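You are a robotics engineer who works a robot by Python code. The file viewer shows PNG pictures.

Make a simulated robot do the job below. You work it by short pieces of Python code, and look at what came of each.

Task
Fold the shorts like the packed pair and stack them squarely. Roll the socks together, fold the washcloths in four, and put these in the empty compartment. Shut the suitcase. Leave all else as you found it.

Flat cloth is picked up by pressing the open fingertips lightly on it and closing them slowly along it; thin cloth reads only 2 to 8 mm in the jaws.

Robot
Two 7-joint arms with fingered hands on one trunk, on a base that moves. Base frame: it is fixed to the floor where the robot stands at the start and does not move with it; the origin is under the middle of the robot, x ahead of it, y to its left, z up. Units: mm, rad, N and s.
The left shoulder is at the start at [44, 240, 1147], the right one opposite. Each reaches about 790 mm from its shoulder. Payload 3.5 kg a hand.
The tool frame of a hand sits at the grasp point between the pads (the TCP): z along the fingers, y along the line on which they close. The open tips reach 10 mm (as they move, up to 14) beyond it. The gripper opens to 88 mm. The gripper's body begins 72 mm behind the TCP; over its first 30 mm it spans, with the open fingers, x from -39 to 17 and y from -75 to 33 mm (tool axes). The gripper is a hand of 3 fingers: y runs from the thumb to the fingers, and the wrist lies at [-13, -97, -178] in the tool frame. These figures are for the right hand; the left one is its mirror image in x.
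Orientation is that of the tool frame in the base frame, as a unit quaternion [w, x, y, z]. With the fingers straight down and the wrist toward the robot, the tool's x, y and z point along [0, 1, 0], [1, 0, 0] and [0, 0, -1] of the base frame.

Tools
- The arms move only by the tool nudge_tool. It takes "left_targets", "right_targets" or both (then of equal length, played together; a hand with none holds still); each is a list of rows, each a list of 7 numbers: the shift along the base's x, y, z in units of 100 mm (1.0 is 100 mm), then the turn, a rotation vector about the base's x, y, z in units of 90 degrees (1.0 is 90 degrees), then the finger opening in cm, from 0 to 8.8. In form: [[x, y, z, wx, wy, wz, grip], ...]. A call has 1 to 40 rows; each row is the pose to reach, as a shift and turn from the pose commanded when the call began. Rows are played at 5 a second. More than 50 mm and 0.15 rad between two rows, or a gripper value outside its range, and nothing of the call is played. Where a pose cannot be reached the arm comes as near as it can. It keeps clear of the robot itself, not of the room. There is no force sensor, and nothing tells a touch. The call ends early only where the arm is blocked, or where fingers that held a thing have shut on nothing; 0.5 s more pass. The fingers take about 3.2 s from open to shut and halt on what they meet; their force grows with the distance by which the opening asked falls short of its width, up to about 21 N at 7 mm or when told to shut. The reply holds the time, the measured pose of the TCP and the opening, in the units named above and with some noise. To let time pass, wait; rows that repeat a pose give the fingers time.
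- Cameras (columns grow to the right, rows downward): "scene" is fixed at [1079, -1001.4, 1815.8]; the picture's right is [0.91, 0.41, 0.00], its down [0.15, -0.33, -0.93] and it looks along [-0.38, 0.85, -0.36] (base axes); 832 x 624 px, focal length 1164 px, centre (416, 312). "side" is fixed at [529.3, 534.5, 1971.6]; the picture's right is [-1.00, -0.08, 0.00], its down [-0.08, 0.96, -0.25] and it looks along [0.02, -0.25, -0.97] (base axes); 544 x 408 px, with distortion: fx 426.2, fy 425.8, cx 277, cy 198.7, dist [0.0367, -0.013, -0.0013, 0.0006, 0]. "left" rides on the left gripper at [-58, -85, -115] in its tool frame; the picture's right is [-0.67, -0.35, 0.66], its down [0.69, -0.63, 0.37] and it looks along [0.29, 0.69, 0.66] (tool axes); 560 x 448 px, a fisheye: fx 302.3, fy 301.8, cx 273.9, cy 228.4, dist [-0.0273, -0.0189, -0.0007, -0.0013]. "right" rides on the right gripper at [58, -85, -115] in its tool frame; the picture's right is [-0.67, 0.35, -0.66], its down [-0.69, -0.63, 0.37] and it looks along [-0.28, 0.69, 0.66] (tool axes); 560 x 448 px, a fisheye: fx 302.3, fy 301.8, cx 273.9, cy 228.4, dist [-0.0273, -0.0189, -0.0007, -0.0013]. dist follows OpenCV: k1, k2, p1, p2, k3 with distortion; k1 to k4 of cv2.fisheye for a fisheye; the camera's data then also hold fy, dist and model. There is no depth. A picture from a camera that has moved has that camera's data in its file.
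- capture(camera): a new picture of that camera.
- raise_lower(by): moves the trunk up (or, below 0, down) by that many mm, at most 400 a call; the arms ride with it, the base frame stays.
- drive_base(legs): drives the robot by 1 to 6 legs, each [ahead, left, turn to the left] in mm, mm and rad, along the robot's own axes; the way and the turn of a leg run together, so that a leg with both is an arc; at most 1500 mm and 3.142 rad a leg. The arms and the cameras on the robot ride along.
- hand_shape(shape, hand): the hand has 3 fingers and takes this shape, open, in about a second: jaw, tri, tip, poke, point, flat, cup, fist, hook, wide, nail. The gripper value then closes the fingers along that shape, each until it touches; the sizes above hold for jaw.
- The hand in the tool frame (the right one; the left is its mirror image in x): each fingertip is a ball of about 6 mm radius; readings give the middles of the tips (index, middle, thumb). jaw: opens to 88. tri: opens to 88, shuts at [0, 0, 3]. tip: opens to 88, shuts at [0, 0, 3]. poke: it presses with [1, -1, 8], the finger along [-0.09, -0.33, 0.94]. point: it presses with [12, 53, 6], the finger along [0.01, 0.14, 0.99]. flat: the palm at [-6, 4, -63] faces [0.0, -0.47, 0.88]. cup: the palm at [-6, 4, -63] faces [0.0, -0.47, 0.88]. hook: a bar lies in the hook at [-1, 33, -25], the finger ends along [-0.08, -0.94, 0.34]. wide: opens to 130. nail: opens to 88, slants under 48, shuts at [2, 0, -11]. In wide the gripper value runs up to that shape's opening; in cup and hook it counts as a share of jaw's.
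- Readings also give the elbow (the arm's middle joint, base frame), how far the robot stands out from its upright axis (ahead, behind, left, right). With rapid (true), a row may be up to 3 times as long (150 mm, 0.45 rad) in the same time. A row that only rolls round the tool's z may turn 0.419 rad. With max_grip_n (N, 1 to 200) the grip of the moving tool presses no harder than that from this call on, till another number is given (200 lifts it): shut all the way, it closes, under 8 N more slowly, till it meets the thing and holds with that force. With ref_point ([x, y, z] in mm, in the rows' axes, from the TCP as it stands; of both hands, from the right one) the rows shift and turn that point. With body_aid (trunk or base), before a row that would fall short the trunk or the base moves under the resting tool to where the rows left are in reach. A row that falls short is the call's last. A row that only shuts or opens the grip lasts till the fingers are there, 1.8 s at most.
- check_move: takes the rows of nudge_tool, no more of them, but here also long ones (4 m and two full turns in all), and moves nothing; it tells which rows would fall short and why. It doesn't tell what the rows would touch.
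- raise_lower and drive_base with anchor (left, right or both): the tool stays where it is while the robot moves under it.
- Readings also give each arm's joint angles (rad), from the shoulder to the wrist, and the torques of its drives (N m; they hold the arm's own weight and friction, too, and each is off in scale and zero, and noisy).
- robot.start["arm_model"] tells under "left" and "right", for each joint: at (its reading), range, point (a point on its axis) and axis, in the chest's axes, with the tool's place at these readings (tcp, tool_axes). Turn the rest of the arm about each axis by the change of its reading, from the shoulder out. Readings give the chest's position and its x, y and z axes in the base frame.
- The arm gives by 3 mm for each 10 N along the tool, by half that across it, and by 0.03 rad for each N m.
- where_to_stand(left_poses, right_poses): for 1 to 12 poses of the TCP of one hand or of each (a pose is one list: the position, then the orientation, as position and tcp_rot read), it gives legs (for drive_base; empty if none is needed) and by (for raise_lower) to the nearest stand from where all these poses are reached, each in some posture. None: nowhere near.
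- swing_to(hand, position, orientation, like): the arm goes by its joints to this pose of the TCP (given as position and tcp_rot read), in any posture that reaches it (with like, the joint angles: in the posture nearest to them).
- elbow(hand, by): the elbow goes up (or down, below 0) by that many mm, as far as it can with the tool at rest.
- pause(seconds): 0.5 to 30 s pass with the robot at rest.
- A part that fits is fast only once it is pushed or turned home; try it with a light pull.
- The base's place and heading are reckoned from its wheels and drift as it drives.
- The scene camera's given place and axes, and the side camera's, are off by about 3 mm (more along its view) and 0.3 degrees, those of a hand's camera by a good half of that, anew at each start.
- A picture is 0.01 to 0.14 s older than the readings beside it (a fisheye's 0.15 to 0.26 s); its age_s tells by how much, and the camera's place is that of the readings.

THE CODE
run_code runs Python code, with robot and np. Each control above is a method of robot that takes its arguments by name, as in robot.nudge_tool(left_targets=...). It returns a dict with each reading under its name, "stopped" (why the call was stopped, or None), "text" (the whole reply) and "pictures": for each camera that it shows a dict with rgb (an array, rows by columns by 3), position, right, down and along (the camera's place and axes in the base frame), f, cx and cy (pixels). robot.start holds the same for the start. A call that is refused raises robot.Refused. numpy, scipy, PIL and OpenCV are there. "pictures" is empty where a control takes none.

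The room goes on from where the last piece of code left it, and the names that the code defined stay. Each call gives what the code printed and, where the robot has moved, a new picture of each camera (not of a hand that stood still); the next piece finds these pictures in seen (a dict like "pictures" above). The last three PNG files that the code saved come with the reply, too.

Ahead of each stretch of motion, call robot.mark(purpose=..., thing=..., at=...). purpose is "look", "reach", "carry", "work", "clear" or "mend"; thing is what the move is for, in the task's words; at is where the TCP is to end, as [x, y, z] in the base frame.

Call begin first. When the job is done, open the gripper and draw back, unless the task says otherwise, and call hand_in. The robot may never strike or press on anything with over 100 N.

Request:
begin()

```text
The code runs in /workdir/runs/start0.
clock: 0.0
left_position: [318.6, 375.2, 1189.4]
left_tcp_rot: [-0.001, 0.708, 0.706, -0.001]
left_opening: 87.7
left_shape: jaw
left_fingertips: [[-4.9, 48.8, 2.4], [8.3, 49.7, 3.7], [-0.2, -50.5, 0.6]]
left_joint angles: [-0.396, 1.655, 1.361, 2.196, 2.463, -2.023, 1.33]
left_joint torques: [2.27, 7.0, 4.54, -3.46, -0.24, 0.05, 0.11]
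left_elbow: [43.0, 537.0, 1201.0]
right_position: [342.5, 23.8, 1260.3]
right_tcp_rot: [-0.001, 0.707, 0.707, -0.002]
right_opening: 87.7
right_shape: jaw
right_fingertips: [[5.2, 49.3, 1.9], [-8.7, 50.2, 3.2], [0.6, -50.1, 1.3]]
right_joint angles: [2.531, 0.803, -1.297, 1.864, -1.976, 2.026, -2.182]
right_joint torques: [11.43, 3.69, 4.71, -3.78, -0.27, -0.21, -0.01]
right_elbow: [255.0, -276.0, 1410.0]
trunk travel left (down, up): [-225.0, 229.0]
robot x, y, heading: [0.8, 3.2, -0.0]
stands out: [410.0, 230.0, 610.0, 330.0]
chest position: [14.2, 1.7, 1148.4]
chest axes: [[0.99, -0.0002, -0.1411], [0.0, 1.0, -0.0015], [0.1411, 0.0015, 0.99]]
at 0 s; pictures: scene, right, left, side
```

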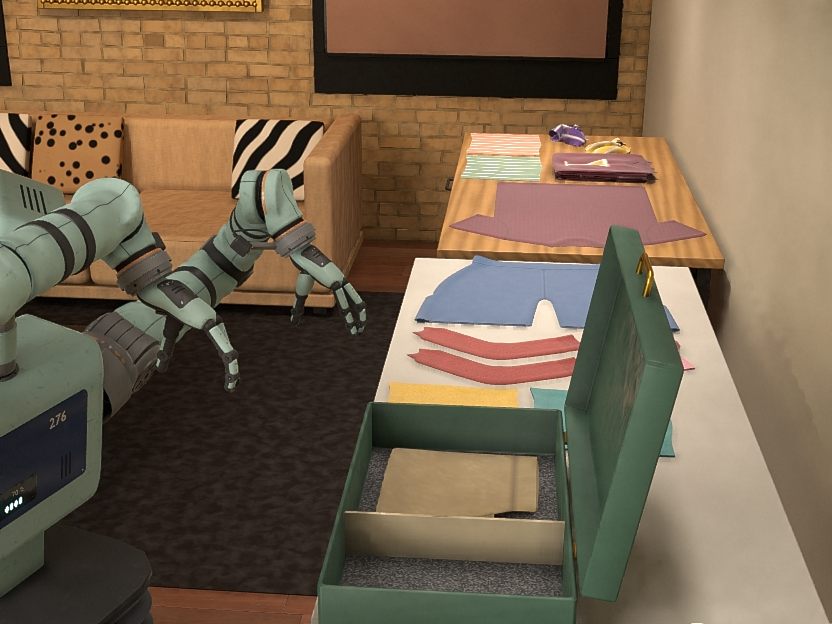

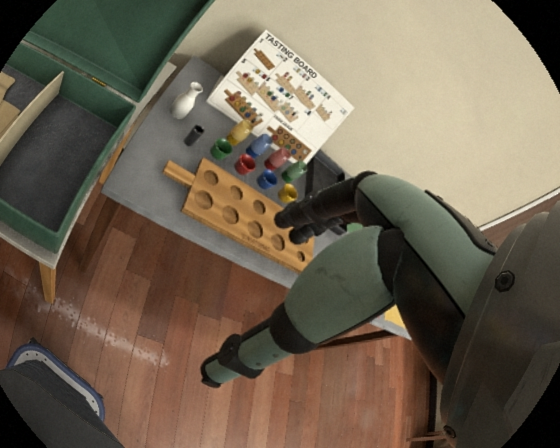

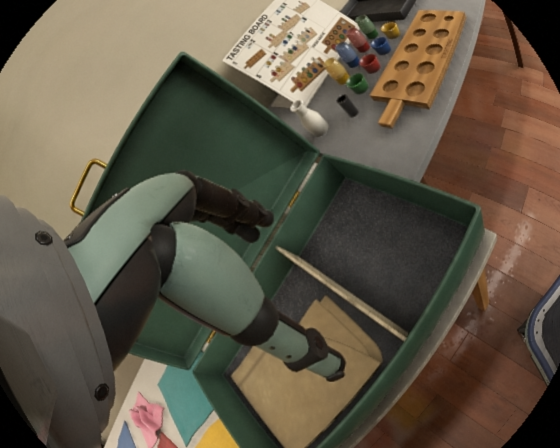

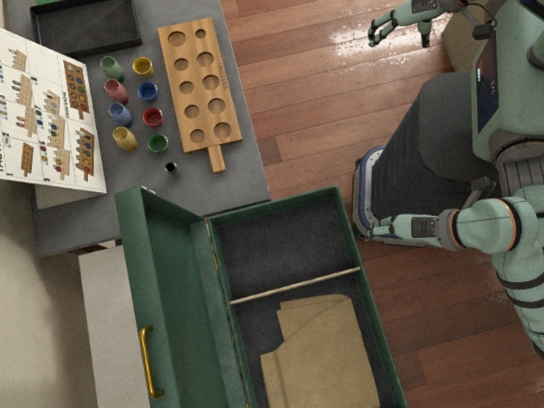

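```python
from PIL import Image
import cv2, os
print(os.getcwd())
S=robot.start
print(S.keys())
for k,p in S['pictures'].items():
    print(k,{a:(b if a!='rgb' else b.shape) for a,b in p.items()})
print(S['arm_model'])
def crop(p,box,s,name):
    im=Image.fromarray(p['rgb']).crop(box)
    im=im.resize((int(im.width*s),int(im.height*s)),Image.LANCZOS); im.save(name)
crop(S['pictures']['scene'],(380,230,720,470),4,'a.png')
crop(S['pictures']['scene'],(300,380,700,624),3.5,'b.png')
crop(S['pictures']['side'],(100,160,420,408),4,'c.png')
```

```text
/workdir/runs/start0
dict_keys(['stopped', 'text', 'clock', 'left_position', 'left_tcp_rot', 'left_opening', 'left_shape', 'left_fingertips', 'left_joint angles', 'left_joint torques', 'left_elbow', 'right_position', 'right_tcp_rot', 'right_opening', 'right_shape', 'right_fingertips', 'right_joint angles', 'right_joint torques', 'right_elbow', 'trunk travel left (down, up)', 'robot x, y, heading', 'stands out', 'chest position', 'chest axes', 'pictures', 'arm_model'])
scene {'position': array([ 1079. , -1001.4,  1815.8]), 'right': array([0.9125, 0.4091, 0.    ]), 'down': array([ 0.1479, -0.3299, -0.9323]), 'along': array([-0.3814,  0.8508, -0.3616]), 'f': 1164.4, 'cx': 416.0, 'cy': 312.0, 'age_s': 0.08, 'rgb': (624, 832, 3)}
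right {'position': array([ 257.9,   81.7, 1375.9]), 'right': array([ 0.3513, -0.6693,  0.6547]), 'down': array([-0.6306, -0.686 , -0.363 ]), 'along': array([ 0.6921, -0.2854, -0.6631]), 'f': 302.3, 'cx': 273.9, 'cy': 228.4, 'fy': 301.8, 'dist': array([-0.0273, -0.0189, -0.0007, -0.0013]), 'model': 'fisheye', 'age_s': 0.167, 'rgb': (448, 560, 3)}
left {'position': array([ 232.8,  316.9, 1304.5]), 'right': array([-0.3508, -0.6689, -0.6553]), 'down': array([-0.6299,  0.6864, -0.3636]), 'along': array([ 0.693 ,  0.2853, -0.6621]), 'f': 302.3, 'cx': 273.9, 'cy': 228.4, 'fy': 301.8, 'dist': array([-0.0273, -0.0189, -0.0007, -0.0013]), 'model': 'fisheye', 'age_s': 0.214, 'rgb': (448, 560, 3)}
side {'position': array([ 529.3,  534.5, 1971.6]), 'right': array([-0.9964, -0.0844,  0.    ]), 'down': array([-0.0817,  0.964 , -0.253 ]), 'along': array([ 0.0214, -0.2521, -0.9675]), 'f': 426.2, 'cx': 277.0, 'cy': 198.7, 'fy': 425.8, 'dist': array([ 0.0367, -0.013 , -0.0013,  0.0006,  0.    ]), 'model': 'radial', 'age_s': 0.129, 'rgb': (408, 544, 3)}
{'left': {'at': [-0.39706, 1.65457, 1.36188, 2.19615, 2.46196, -2.02353, 1.33064], 'range': [[-1.15192, 2.96706], [-0.40143, 2.56563], [-2.56563, 2.56563], [0.03491, 2.51327], [-2.86234, 2.86234], [-2.86234, 2.86234], [-3.00197, 3.00197]], 'point': [[37.7, 171.3, 1.2], [30.0, 238.2, 2.8], [22.5, 327.8, 11.9], [21.1, 535.7, 57.1], [74.5, 502.4, 129.5], [172.1, 383.7, 248.5], [211.1, 383.8, 209.7]], 'axis': [[0.0007, -0.9549, -0.297], [0.9229, 0.115, -0.3675], [0.0834, -0.9914, -0.1009], [0.8248, 0.1255, -0.5513], [-0.5022, 0.6105, -0.6124], [-0.9481, -0.2048, -0.2434], [-0.7083, -0.0021, 0.7059]], 'slides': [False, False, False, False, False, False, False], 'tcp': [293.1, 371.5, 86.1], 'tool_axes': [[0.0005, 1.0, 0.0034], [0.99, -0.0009, 0.1409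], [0.1409, 0.0033, -0.99]]}, 'right': {'at': [2.53143, 0.80233, -1.29713, 1.86384, -1.97624, 2.02703, -2.18201], 'range': [[-1.15192, 2.96706], [-0.40143, 2.56563], [-2.56563, 2.56563], [0.03491, 2.51327], [-2.86234, 2.86234], [-2.86234, 2.86234], [-3.00197, 3.00197]], 'point': [[37.8, -174.8, 0.7], [49.2, -231.5, 35.3], [94.4, -254.0, 110.2], [201.2, -278.6, 292.5], [206.0, -186.4, 318.8], [186.0, 6.9, 321.2], [224.9, 7.0, 282.3]], 'axis': [[-0.0003, -0.9558, 0.2941], [0.8206, -0.1683, -0.5462], [0.5008, -0.2488, 0.8291], [-0.8645, -0.0957, 0.4934], [-0.1031, 0.9946, 0.0124], [-0.1477, 0.4982, -0.8544], [0.7074, 0.0015, -0.7068]], 'slides': [False, False, False, False, False, False, False], 'tcp': [306.7, 19.9, 158.6], 'tool_axes': [[-0.0005, 1.0, 0.0016], [0.9902, 0.0003, 0.1396], [0.1396, 0.0017, -0.9902]]}}
at 0 s; pictures: a.png, b.png, c.png
```

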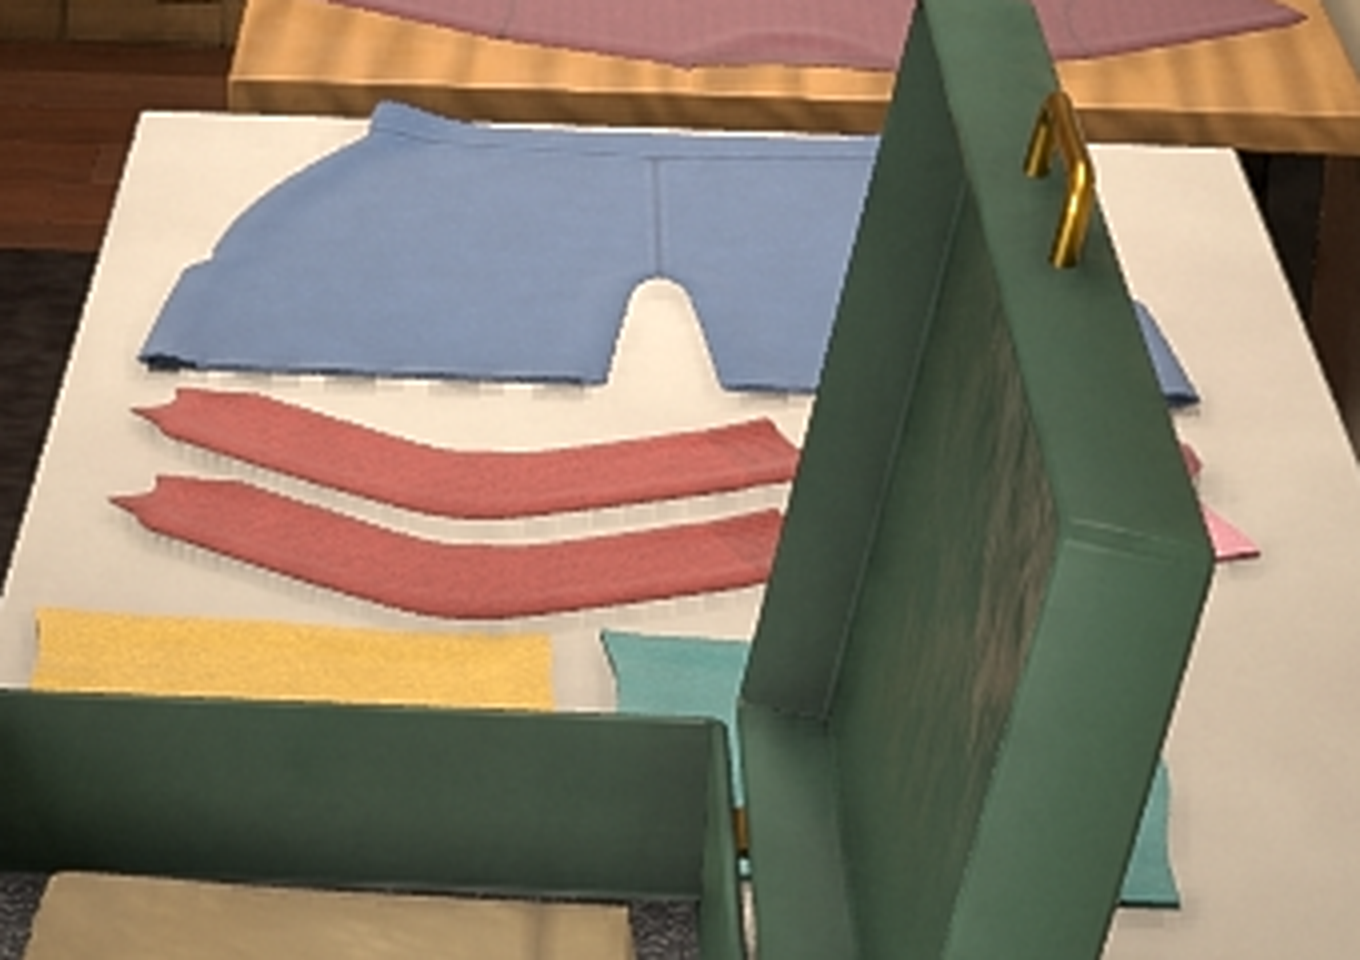

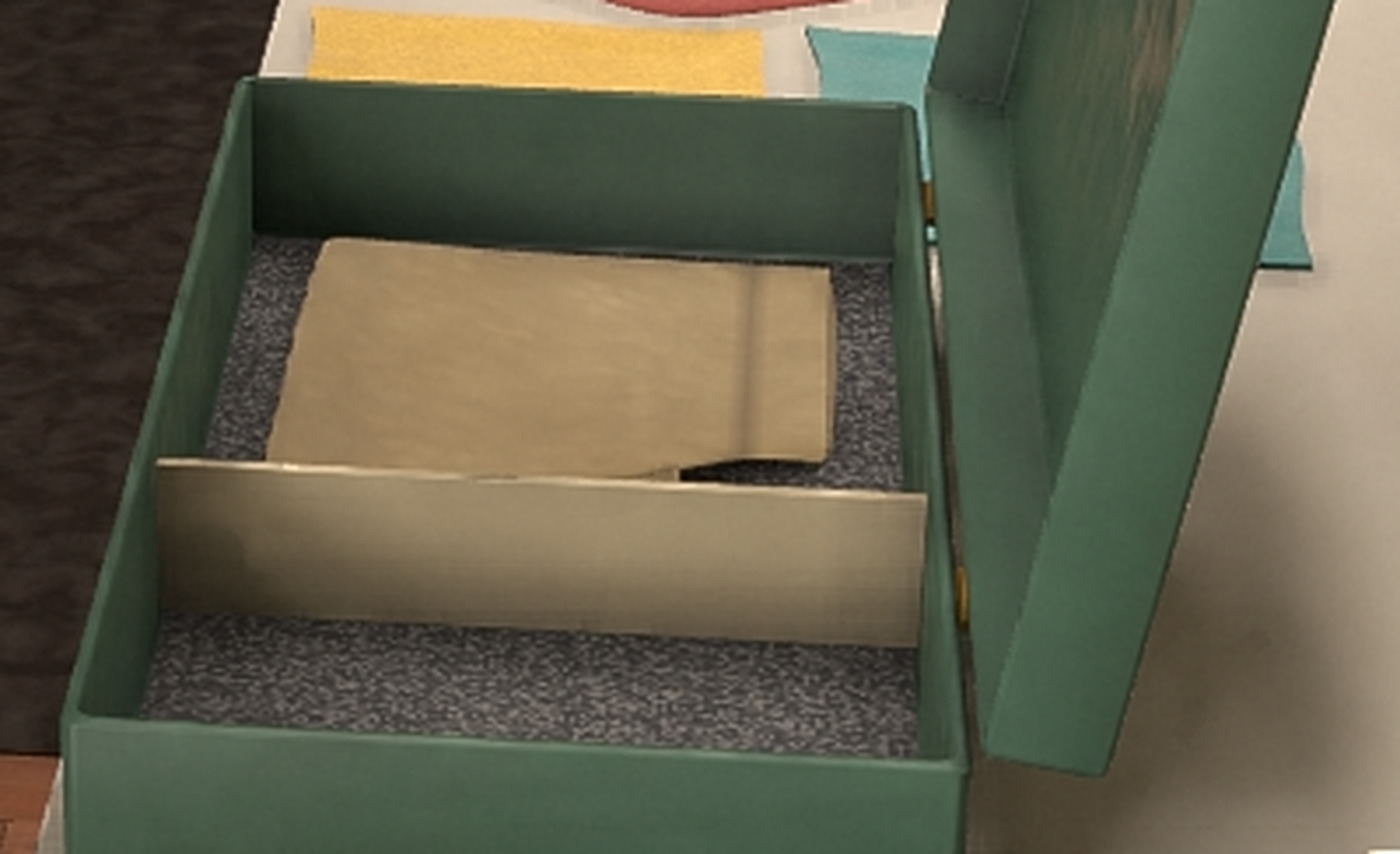

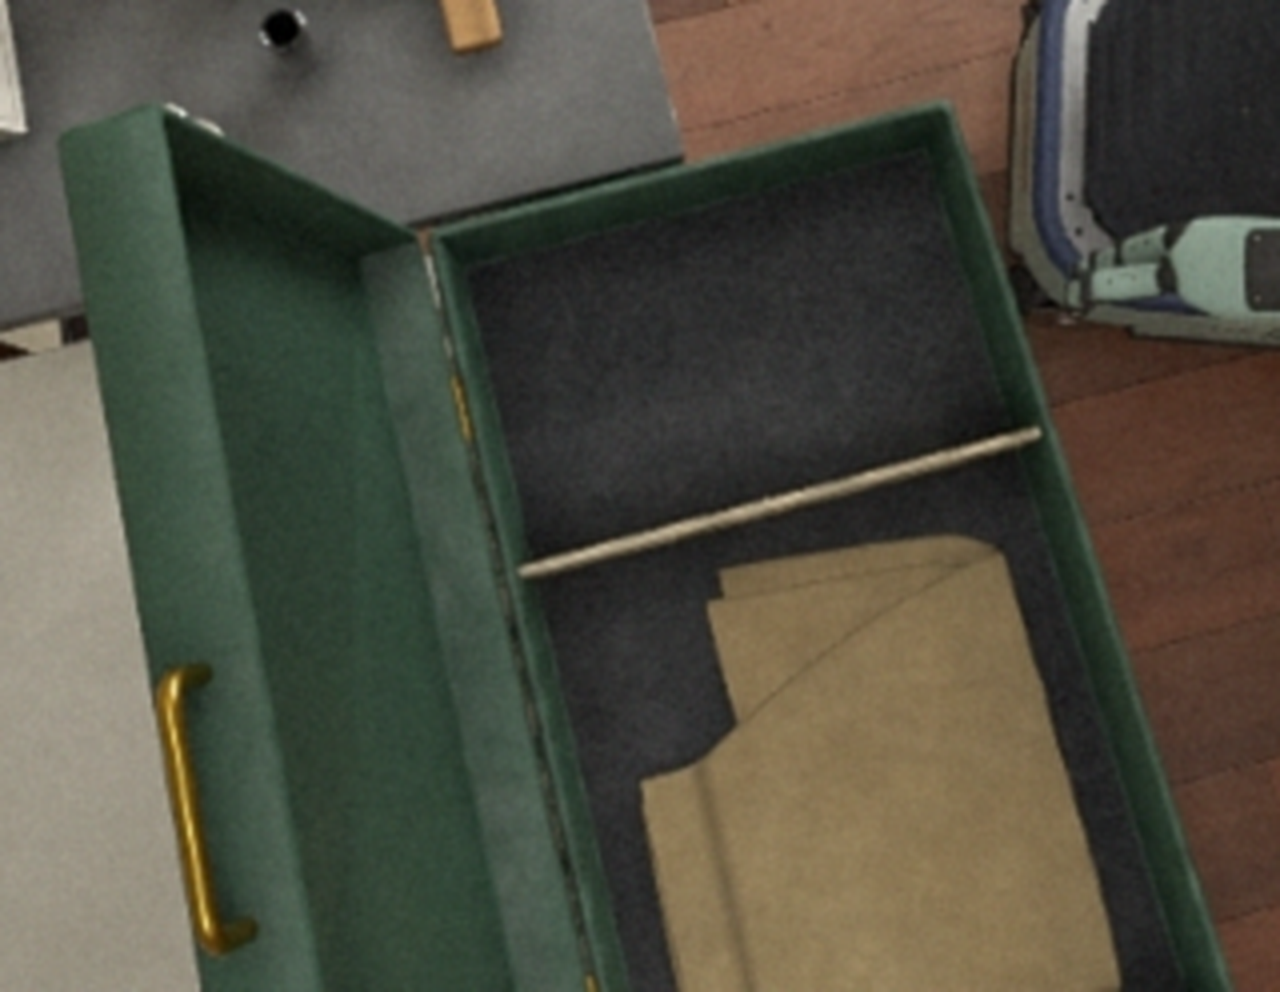

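```python
from scipy.spatial.transform import Rotation as Rot
def ray(p,u,v):
    m=p.get('model')
    fx=p['f']; fy=p.get('fy',fx)
    K=np.array([[fx,0,p['cx']],[0,fy,p['cy']],[0,0,1.]])
    pt=np.array([[[u,v]]],float)
    if m=='fisheye':
        x=(u-p['cx'])/fx; y=(v-p['cy'])/fy; rd=np.hypot(x,y); th=rd; k=p['dist']
        for _ in range(20):
            th=th-(th*(1+k[0]*th**2+k[1]*th**4+k[2]*th**6+k[3]*th**8)-rd)/(1+3*k[0]*th**2+5*k[1]*th**4+7*k[2]*th**6+9*k[3]*th**8)
        s=np.sin(th)/max(rd,1e-9); d=np.array([x*s,y*s,np.cos(th)])
    elif m=='radial':
        q=cv2.undistortPoints(pt,K,np.array(p['dist']))[0,0]; d=np.array([q[0],q[1],1])
    else:
        d=np.array([(u-p['cx'])/fx,(v-p['cy'])/fy,1])
    d=d[0]*np.array(p['right'])+d[1]*np.array(p['down'])+d[2]*np.array(p['along'])
    return np.array(p['position'],float),d/np.linalg.norm(d)
def onz(p,u,v,z):
    o,d=ray(p,u,v); return o+d*(z-o[2])/d[2]
def proj(p,P):
    P=np.asarray(P,float); sh=P.shape[:-1]; Q=P.reshape(-1,3)-np.array(p['position'])
    c=np.stack([Q@np.array(p['right']),Q@np.array(p['down']),Q@np.array(p['along'])],1)
    m=p.get('model'); fx=p['f']; fy=p.get('fy',fx)
    if m=='fisheye':
        r=np.hypot(c[:,0],c[:,1]); th=np.arctan2(r,c[:,2]); k=p['dist']
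        thd=th*(1+k[0]*th**2+k[1]*th**4+k[2]*th**6+k[3]*th**8)
        thd=np.where(th>1.5,10,thd)
        x=c[:,0]/np.maximum(r,1e-9)*thd; y=c[:,1]/np.maximum(r,1e-9)*thd
    else:
        x=c[:,0]/c[:,2]; y=c[:,1]/c[:,2]
        if m=='radial':
            k=p['dist']; r2=x*x+y*y; f=1+k[0]*r2+k[1]*r2**2
            x,y=x*f+2*k[2]*x*y+k[3]*(r2+2*x*x), y*f+k[2]*(r2+2*y*y)+2*k[3]*x*y
    return np.stack([x*fx+p['cx'],y*fy+p['cy']],1).reshape(sh+(2,))
def tri(*obs):
    A=np.zeros((3,3));b=np.zeros(3);rs=[]
    for p,u,v in obs:
        o,d=ray(p,u,v);M=np.eye(3)-np.outer(d,d);A+=M;b+=M@o;rs.append((o,M))
    X=np.linalg.solve(A,b)
    return X.round(1),[round(float(np.linalg.norm(M@(X-o))),1) for o,M in rs]
P0=S['pictures']
np.set_printoptions(suppress=True,precision=3,linewidth=150)
sc=P0['scene'];sd=P0['side'];lf=P0['left'];rt=P0['right']
def sb(x,y): return (sc,300+x/3.5-.5,380+y/3.5-.5)
def sa(x,y): return (sc,380+x/4-.5,230+y/4-.5)
def cc(x,y): return (sd,100+x/4-.5,160+y/4-.5)
print('rim near-right front',tri(sb(65,715),cc(948,103),(lf,481,207)))
print('rim near hinge',tri(sb(967,765),cc(432,235),(lf,322,154)))
print('divider front',tri(sb(158,462),cc(1040,432),(lf,408,338)))
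print('divider back',tri(sb(925,496),cc(520,573),(lf,277,248)))
print('rim far hinge',tri(sb(915,105),(lf,193,369)))
print('lid corner',tri(sa(1062,535),cc(163,107),(lf,182,53)))
print('shorts waistband corner',tri(sb(830,460),cc(642,783)))
crop(lf,(100,220,420,448),4,'a.png')
crop(lf,(200,100,520,380),4,'b.png')
crop(rt,(0,0,240,320),4,'c.png')
```

```text
rim near-right front (array([395.9, 196.5, 877.8]), [2.9, 3.3, 1.2])
rim near hinge (array([730.7, 316.4, 876.8]), [3.5, 1.1, 3.1])
divider front (array([327.5, 407.5, 862.2]), [2.7, 3.0, 3.6])
divider back (array([649. , 525. , 859.3]), [2.5, 2.2, 0.8])
rim far hinge (array([535.2, 861.6, 880.3]), [1.4, 1.4])
lid corner (array([ 793.9,  338.8, 1228.2]), [1.1, 0.5, 0.9])
shorts waistband corner (array([563.3, 651. , 787.5]), [0.8, 0.8])
at 0 s; pictures: a.png, b.png, c.png
```

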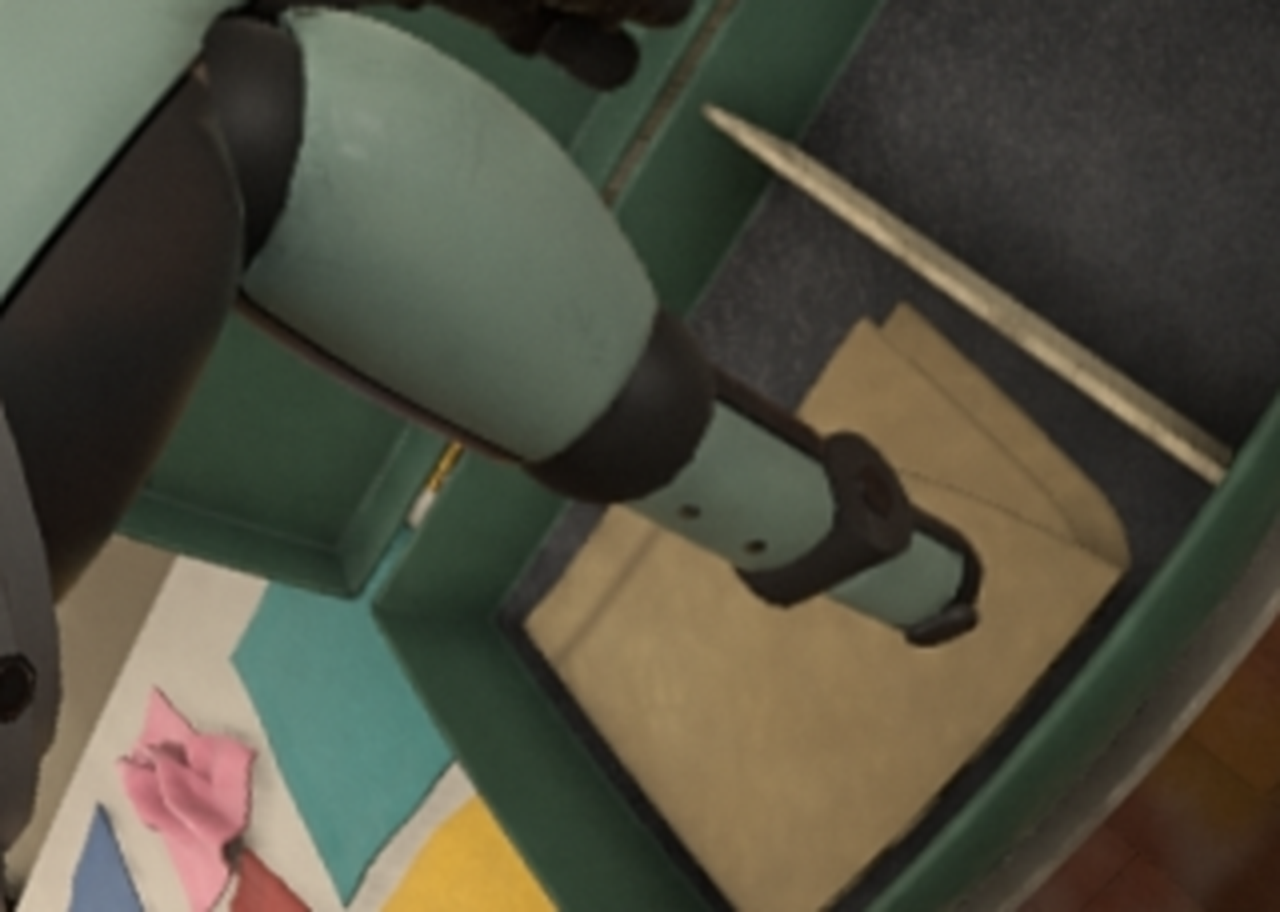

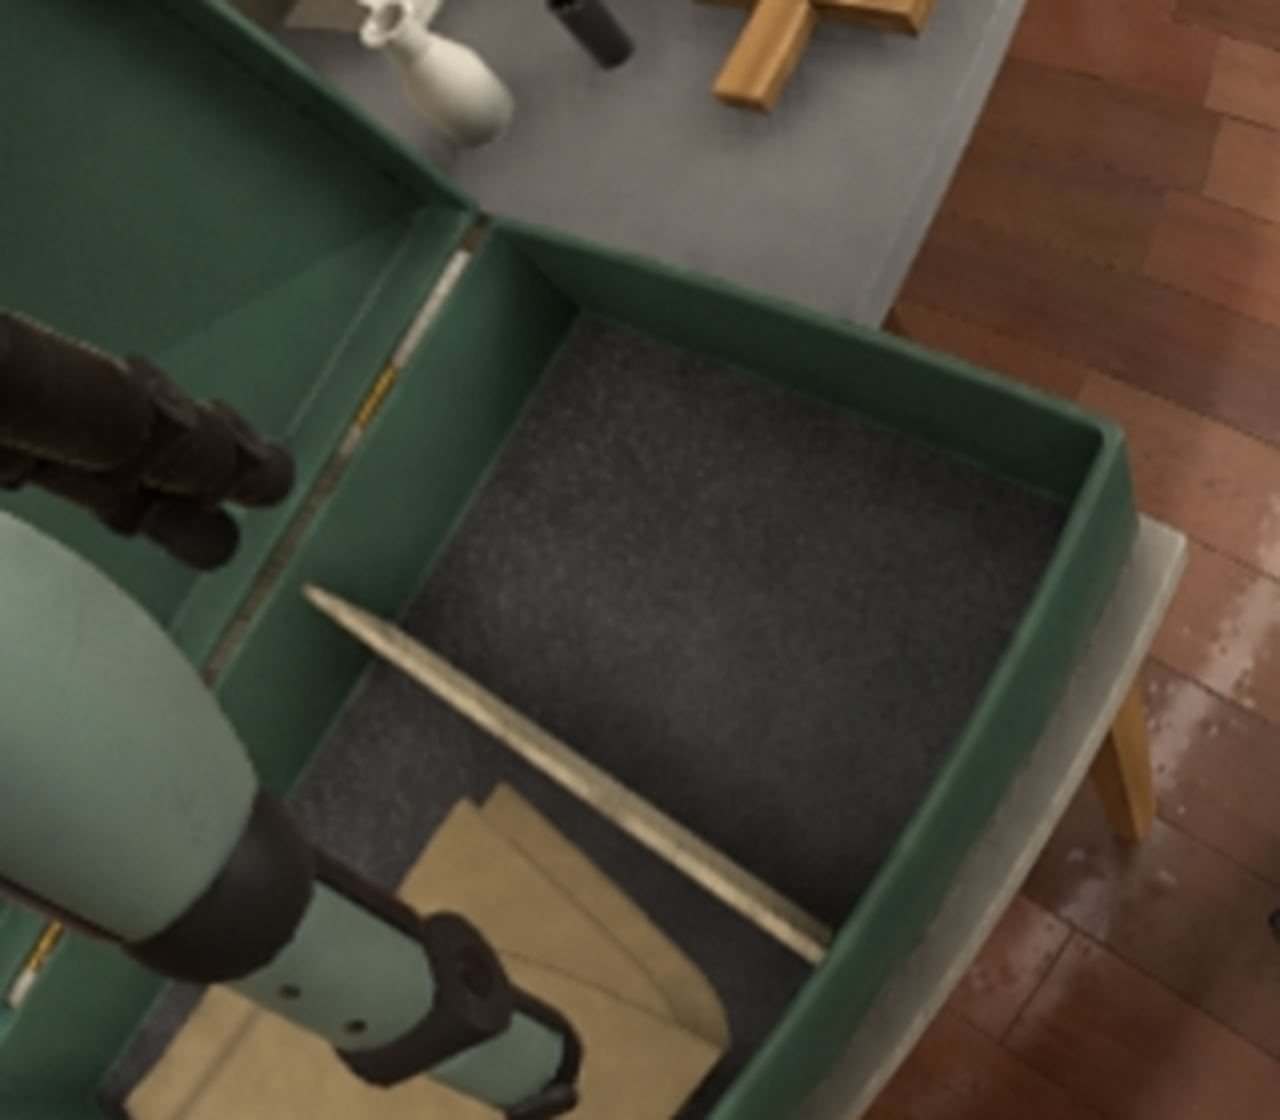

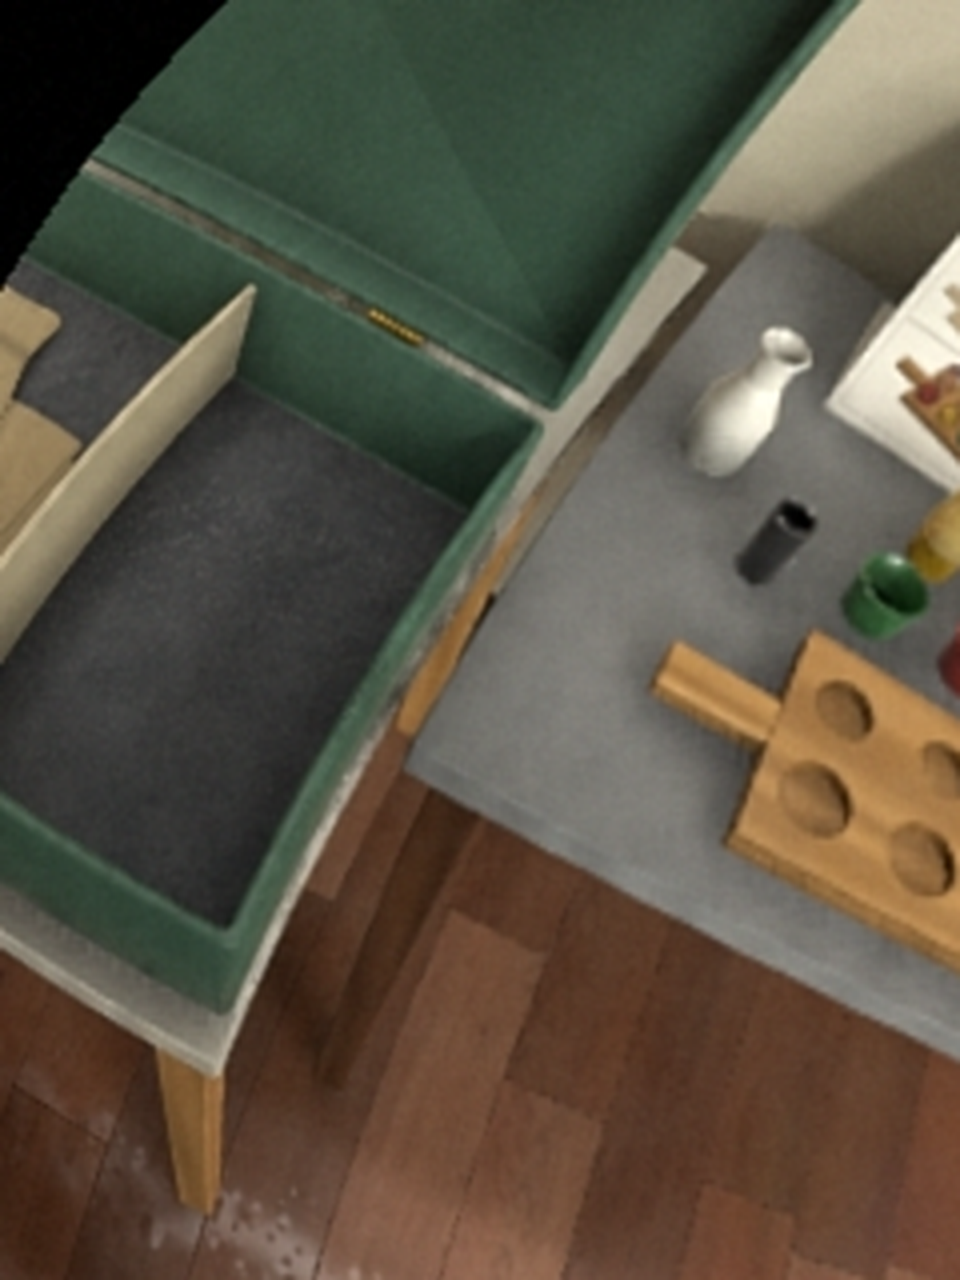

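```python
def la(x,y): return (lf,100+x/4-.5,220+y/4-.5)
def lb(x,y): return (lf,200+x/4-.5,100+y/4-.5)
def rc(x,y): return (rt,x/4-.5,y/4-.5)
print('table corner',tri(lb(1185,538),rc(220,1068)))
print('teal far-right corner',tri(la(233,657),sa(1168,765)))
print('teal near-left corner',tri(la(347,905),sa(603,632)))
print('pink corner',tri(la(157,686),sa(1260,553)))
print('blue corner',tri(la(101,803),sa(1198,400)))
print('case floor corner',tri(lb(580,313),rc(468,510),cc(468,270)))
print('case floor corner front',tri(lb(1068,500),cc(928,152)))
print('case floor far',tri(la(500,618),sb(893,262)))
for z in (760,770):
  print([onz(sc,u,v,z).round() for u,v in [(415,258),(689,267),(318,600)]])
```

```text
table corner (array([379.1, 183.1, 771.6]), [0.2, 0.2])
teal far-right corner (array([ 669.2, 1254.7,  731.8]), [25.9, 25.9])
teal near-left corner (array([ 388.7, 1129. ,  785.2]), [3.2, 3.2])
pink corner (array([ 680.7, 1382.6,  781.4]), [3.5, 3.5])
blue corner (array([ 602.4, 1584. ,  785.2]), [4.1, 4.1])
case floor corner (array([714.5, 324.6, 798.4]), [4.3, 4.1, 2.3])
case floor corner front (array([406.5, 225.7, 847.7]), [0.1, 0.1])
case floor far (array([527.5, 859.8, 786. ]), [0.4, 0.4])
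[array([-211., 1870.,  760.]), array([ 517., 2110.,  760.]), array([327., 309., 760.])]
[array([-199., 1843.,  770.]), array([ 523., 2081.,  770.]), array([334., 296., 770.])]
at 0 s; pictures: none, as the robot has not moved
```

```python
TH=np.radians(19.7)
U=np.array([np.cos(TH),np.sin(TH),0]);V=np.array([-np.sin(TH),np.cos(TH),0]);Z=np.array([0,0,1.])
def T(u,v,z): return U*u+V*v+Z*z
def toT(P): P=np.asarray(P,float); return np.stack([P@U,P@V,P@Z],-1)
def ortho(p,z,ur,vr,s=1.0,name=None,grid=50,ret=False):
    # picture: up = +u, left = +v
    us=np.arange(ur[1],ur[0],-1/s); vs=np.arange(vr[1],vr[0],-1/s)
    G=us[:,None,None]*U+vs[None,:,None]*V+z*Z
    q=proj(p,G).astype(np.float32)
    im=cv2.remap(p['rgb'],q[...,0],q[...,1],cv2.INTER_CUBIC)
    if ret: return im
    im=im.copy()
    if grid:
        ov=im.copy()
        for u in range(int(np.ceil(ur[0]/grid)*grid),int(ur[1]),grid):
            y=int(round((ur[1]-u)*s)); cv2.line(ov,(0,y),(im.shape[1],y),(255,255,255) if u%(2*grid) else (0,255,255),1)
        for v in range(int(np.ceil(vr[0]/grid)*grid),int(vr[1]),grid):
            x=int(round((vr[1]-v)*s)); cv2.line(ov,(x,0),(x,im.shape[0]),(255,255,255) if v%(2*grid) else (0,255,255),1)
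        im=cv2.addWeighted(im,.72,ov,.28,0)
        st=grid if grid*s>=45 else 2*grid
        for u in range(int(np.ceil(ur[0]/st)*st),int(ur[1]),st):
            y=int(round((ur[1]-u)*s)); cv2.putText(im,str(u),(2,y-2),0,.42,(255,255,0),1,cv2.LINE_AA)
        for v in range(int(np.ceil(vr[0]/st)*st),int(vr[1]),st):
            x=int(round((vr[1]-v)*s)); cv2.putText(im,str(v),(x+2,12),0,.42,(255,255,0),1,cv2.LINE_AA)
    if name: Image.fromarray(im).save(name)
    return im
ortho(sc,773,(350,1250),(0,1900),0.8,'a.png')
ortho(lf,773,(350,1250),(0,1900),0.8,'b.png')
ortho(sd,787,(380,880),(0,600),2,'c.png')
print(toT([[395.9,196.5,877.8],[730.7,316.4,876.8],[327.5,407.5,862.2],[649,525,859],[535.2,861.6,880],[793.9,338.8,1228],[379,183,772],[-199,1843,770],[523,2081,770]]))
```

```text
[[ 438.967   51.543  877.8  ]
 [ 794.589   51.566  876.8  ]
 [ 445.698  273.251  862.2  ]
 [ 787.989  275.497  859.   ]
 [ 794.316  630.758  880.   ]
 [ 861.641   51.35  1228.   ]
 [ 418.506   44.53   772.   ]
 [ 433.914 1802.212  770.   ]
 [1193.884 1782.899  770.   ]]
at 0 s; pictures: a.png, b.png, c.png
```

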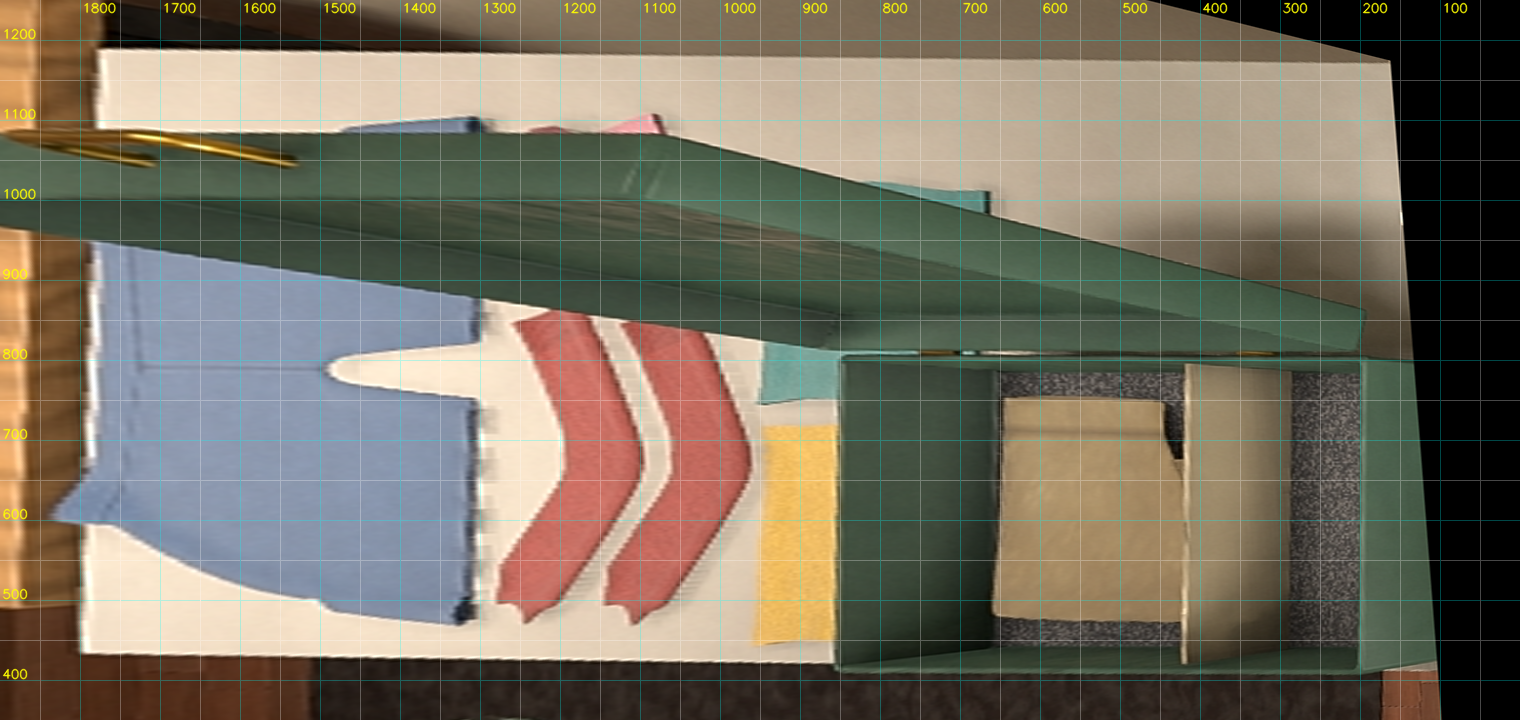

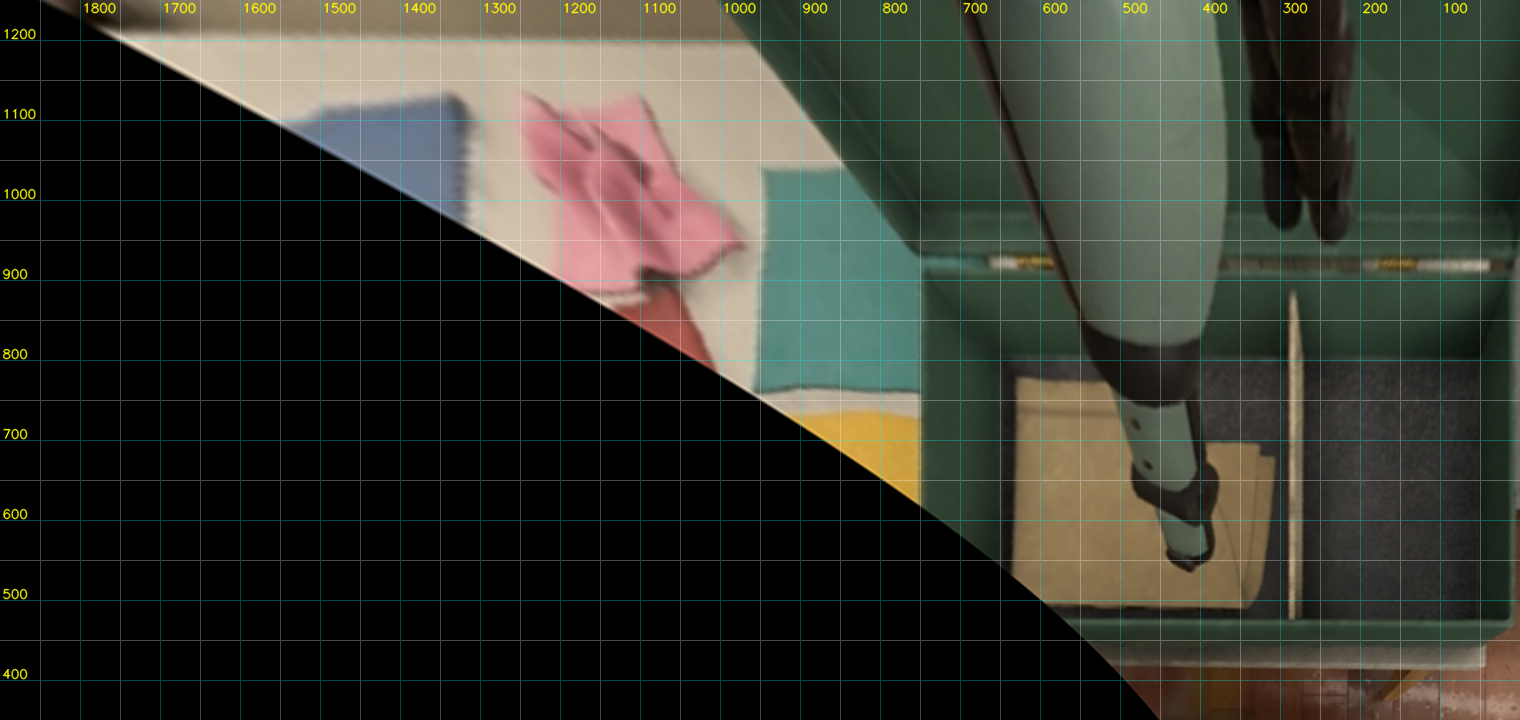

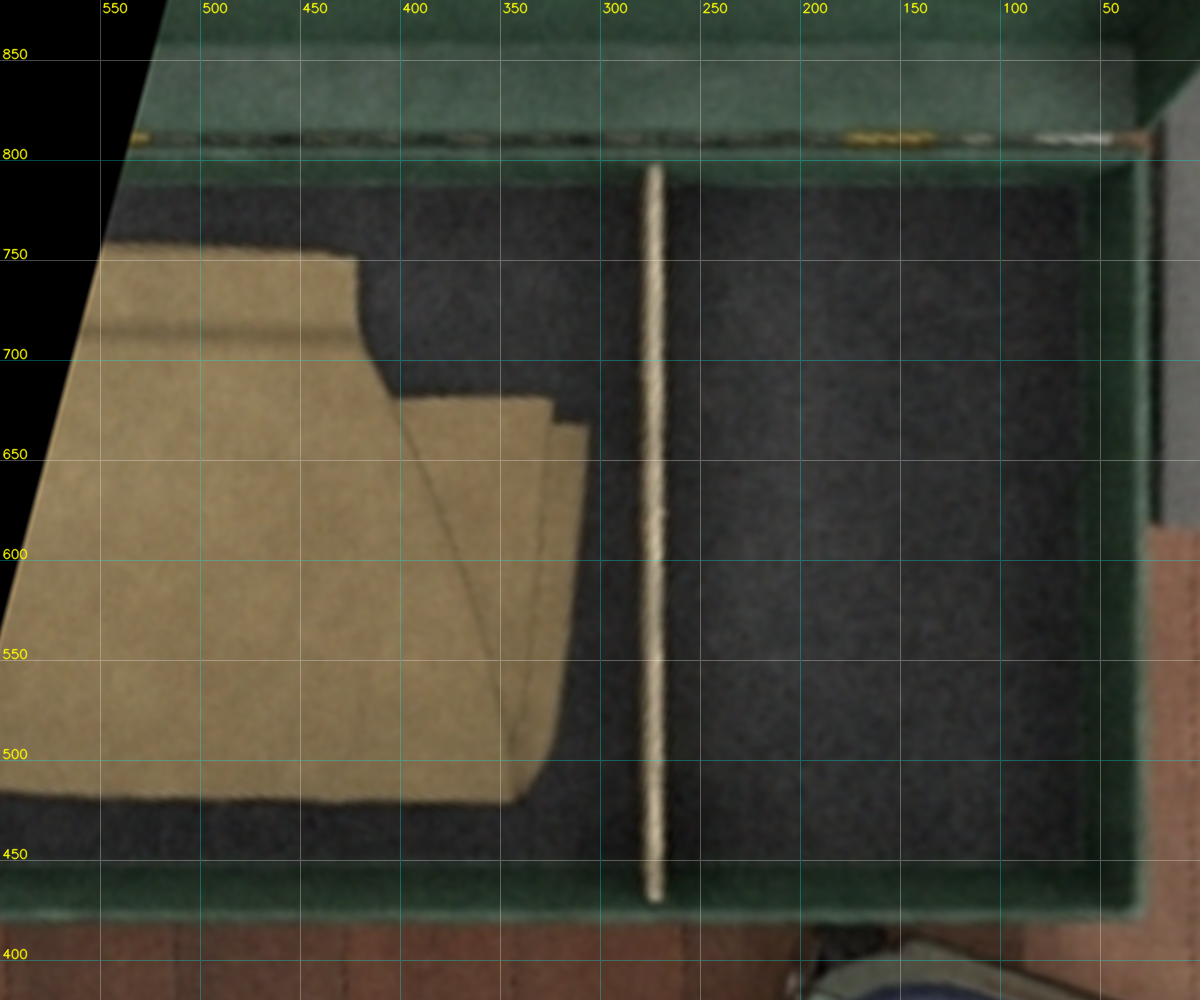

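```python
crop(sd,(330,0,544,300),4,'a.png')
crop(sc,(0,150,400,624),2.5,'b.png')
def Rtool(yaw,tilt=0,roll=0):
    # yaw: heading of tool y (thumb->fingers) in table frame (deg, 0 = +u); tilt>0: fingers lean toward +tool y
    a=TH+np.radians(yaw)
    y=np.array([np.cos(a),np.sin(a),0]);z=np.array([0,0,-1.]);x=np.cross(y,z)
    R=Rot.from_matrix(np.stack([x,y,z],1))
    return R*Rot.from_rotvec([-np.radians(tilt),0,0])*Rot.from_rotvec([0,np.radians(roll),0])
def quat(R): q=R.as_quat(); return [float(q[3]),float(q[0]),float(q[1]),float(q[2])]
def fromq(q): return Rot.from_quat([q[1],q[2],q[3],q[0]])
def pose(u,v,z,R): return [float(a) for a in T(u,v,z)]+quat(R)
print(Rtool(0,20).as_matrix())
for uu in (900,1000,1080):
  for tilt in (0,20):
    r=robot.where_to_stand(left_poses=[pose(uu-100,1740,780,Rtool(0,tilt)),pose(600,1740,790,Rtool(0,0))],right_poses=[pose(uu,1340,780,Rtool(0,tilt)),pose(500,1340,790,Rtool(0,0))])
    print(uu,tilt,r['text'])
```

```text
[[-0.337  0.885  0.322]
 [ 0.941  0.317  0.115]
 [ 0.     0.342 -0.94 ]]
900 0 legs: [[-300.0, 1200.0, 0.0], [0.0, 0.0, 0.524]]
by: -200.0
900 20 legs: [[-300.0, 1200.0, 0.0], [0.0, 0.0, 0.524]]
by: -200.0
1000 0 legs: None
by: None
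1000 20 legs: None
by: None
1080 0 legs: None
by: None
1080 20 legs: None
by: None
at 0 s; pictures: scene, side, a.png, b.png
```

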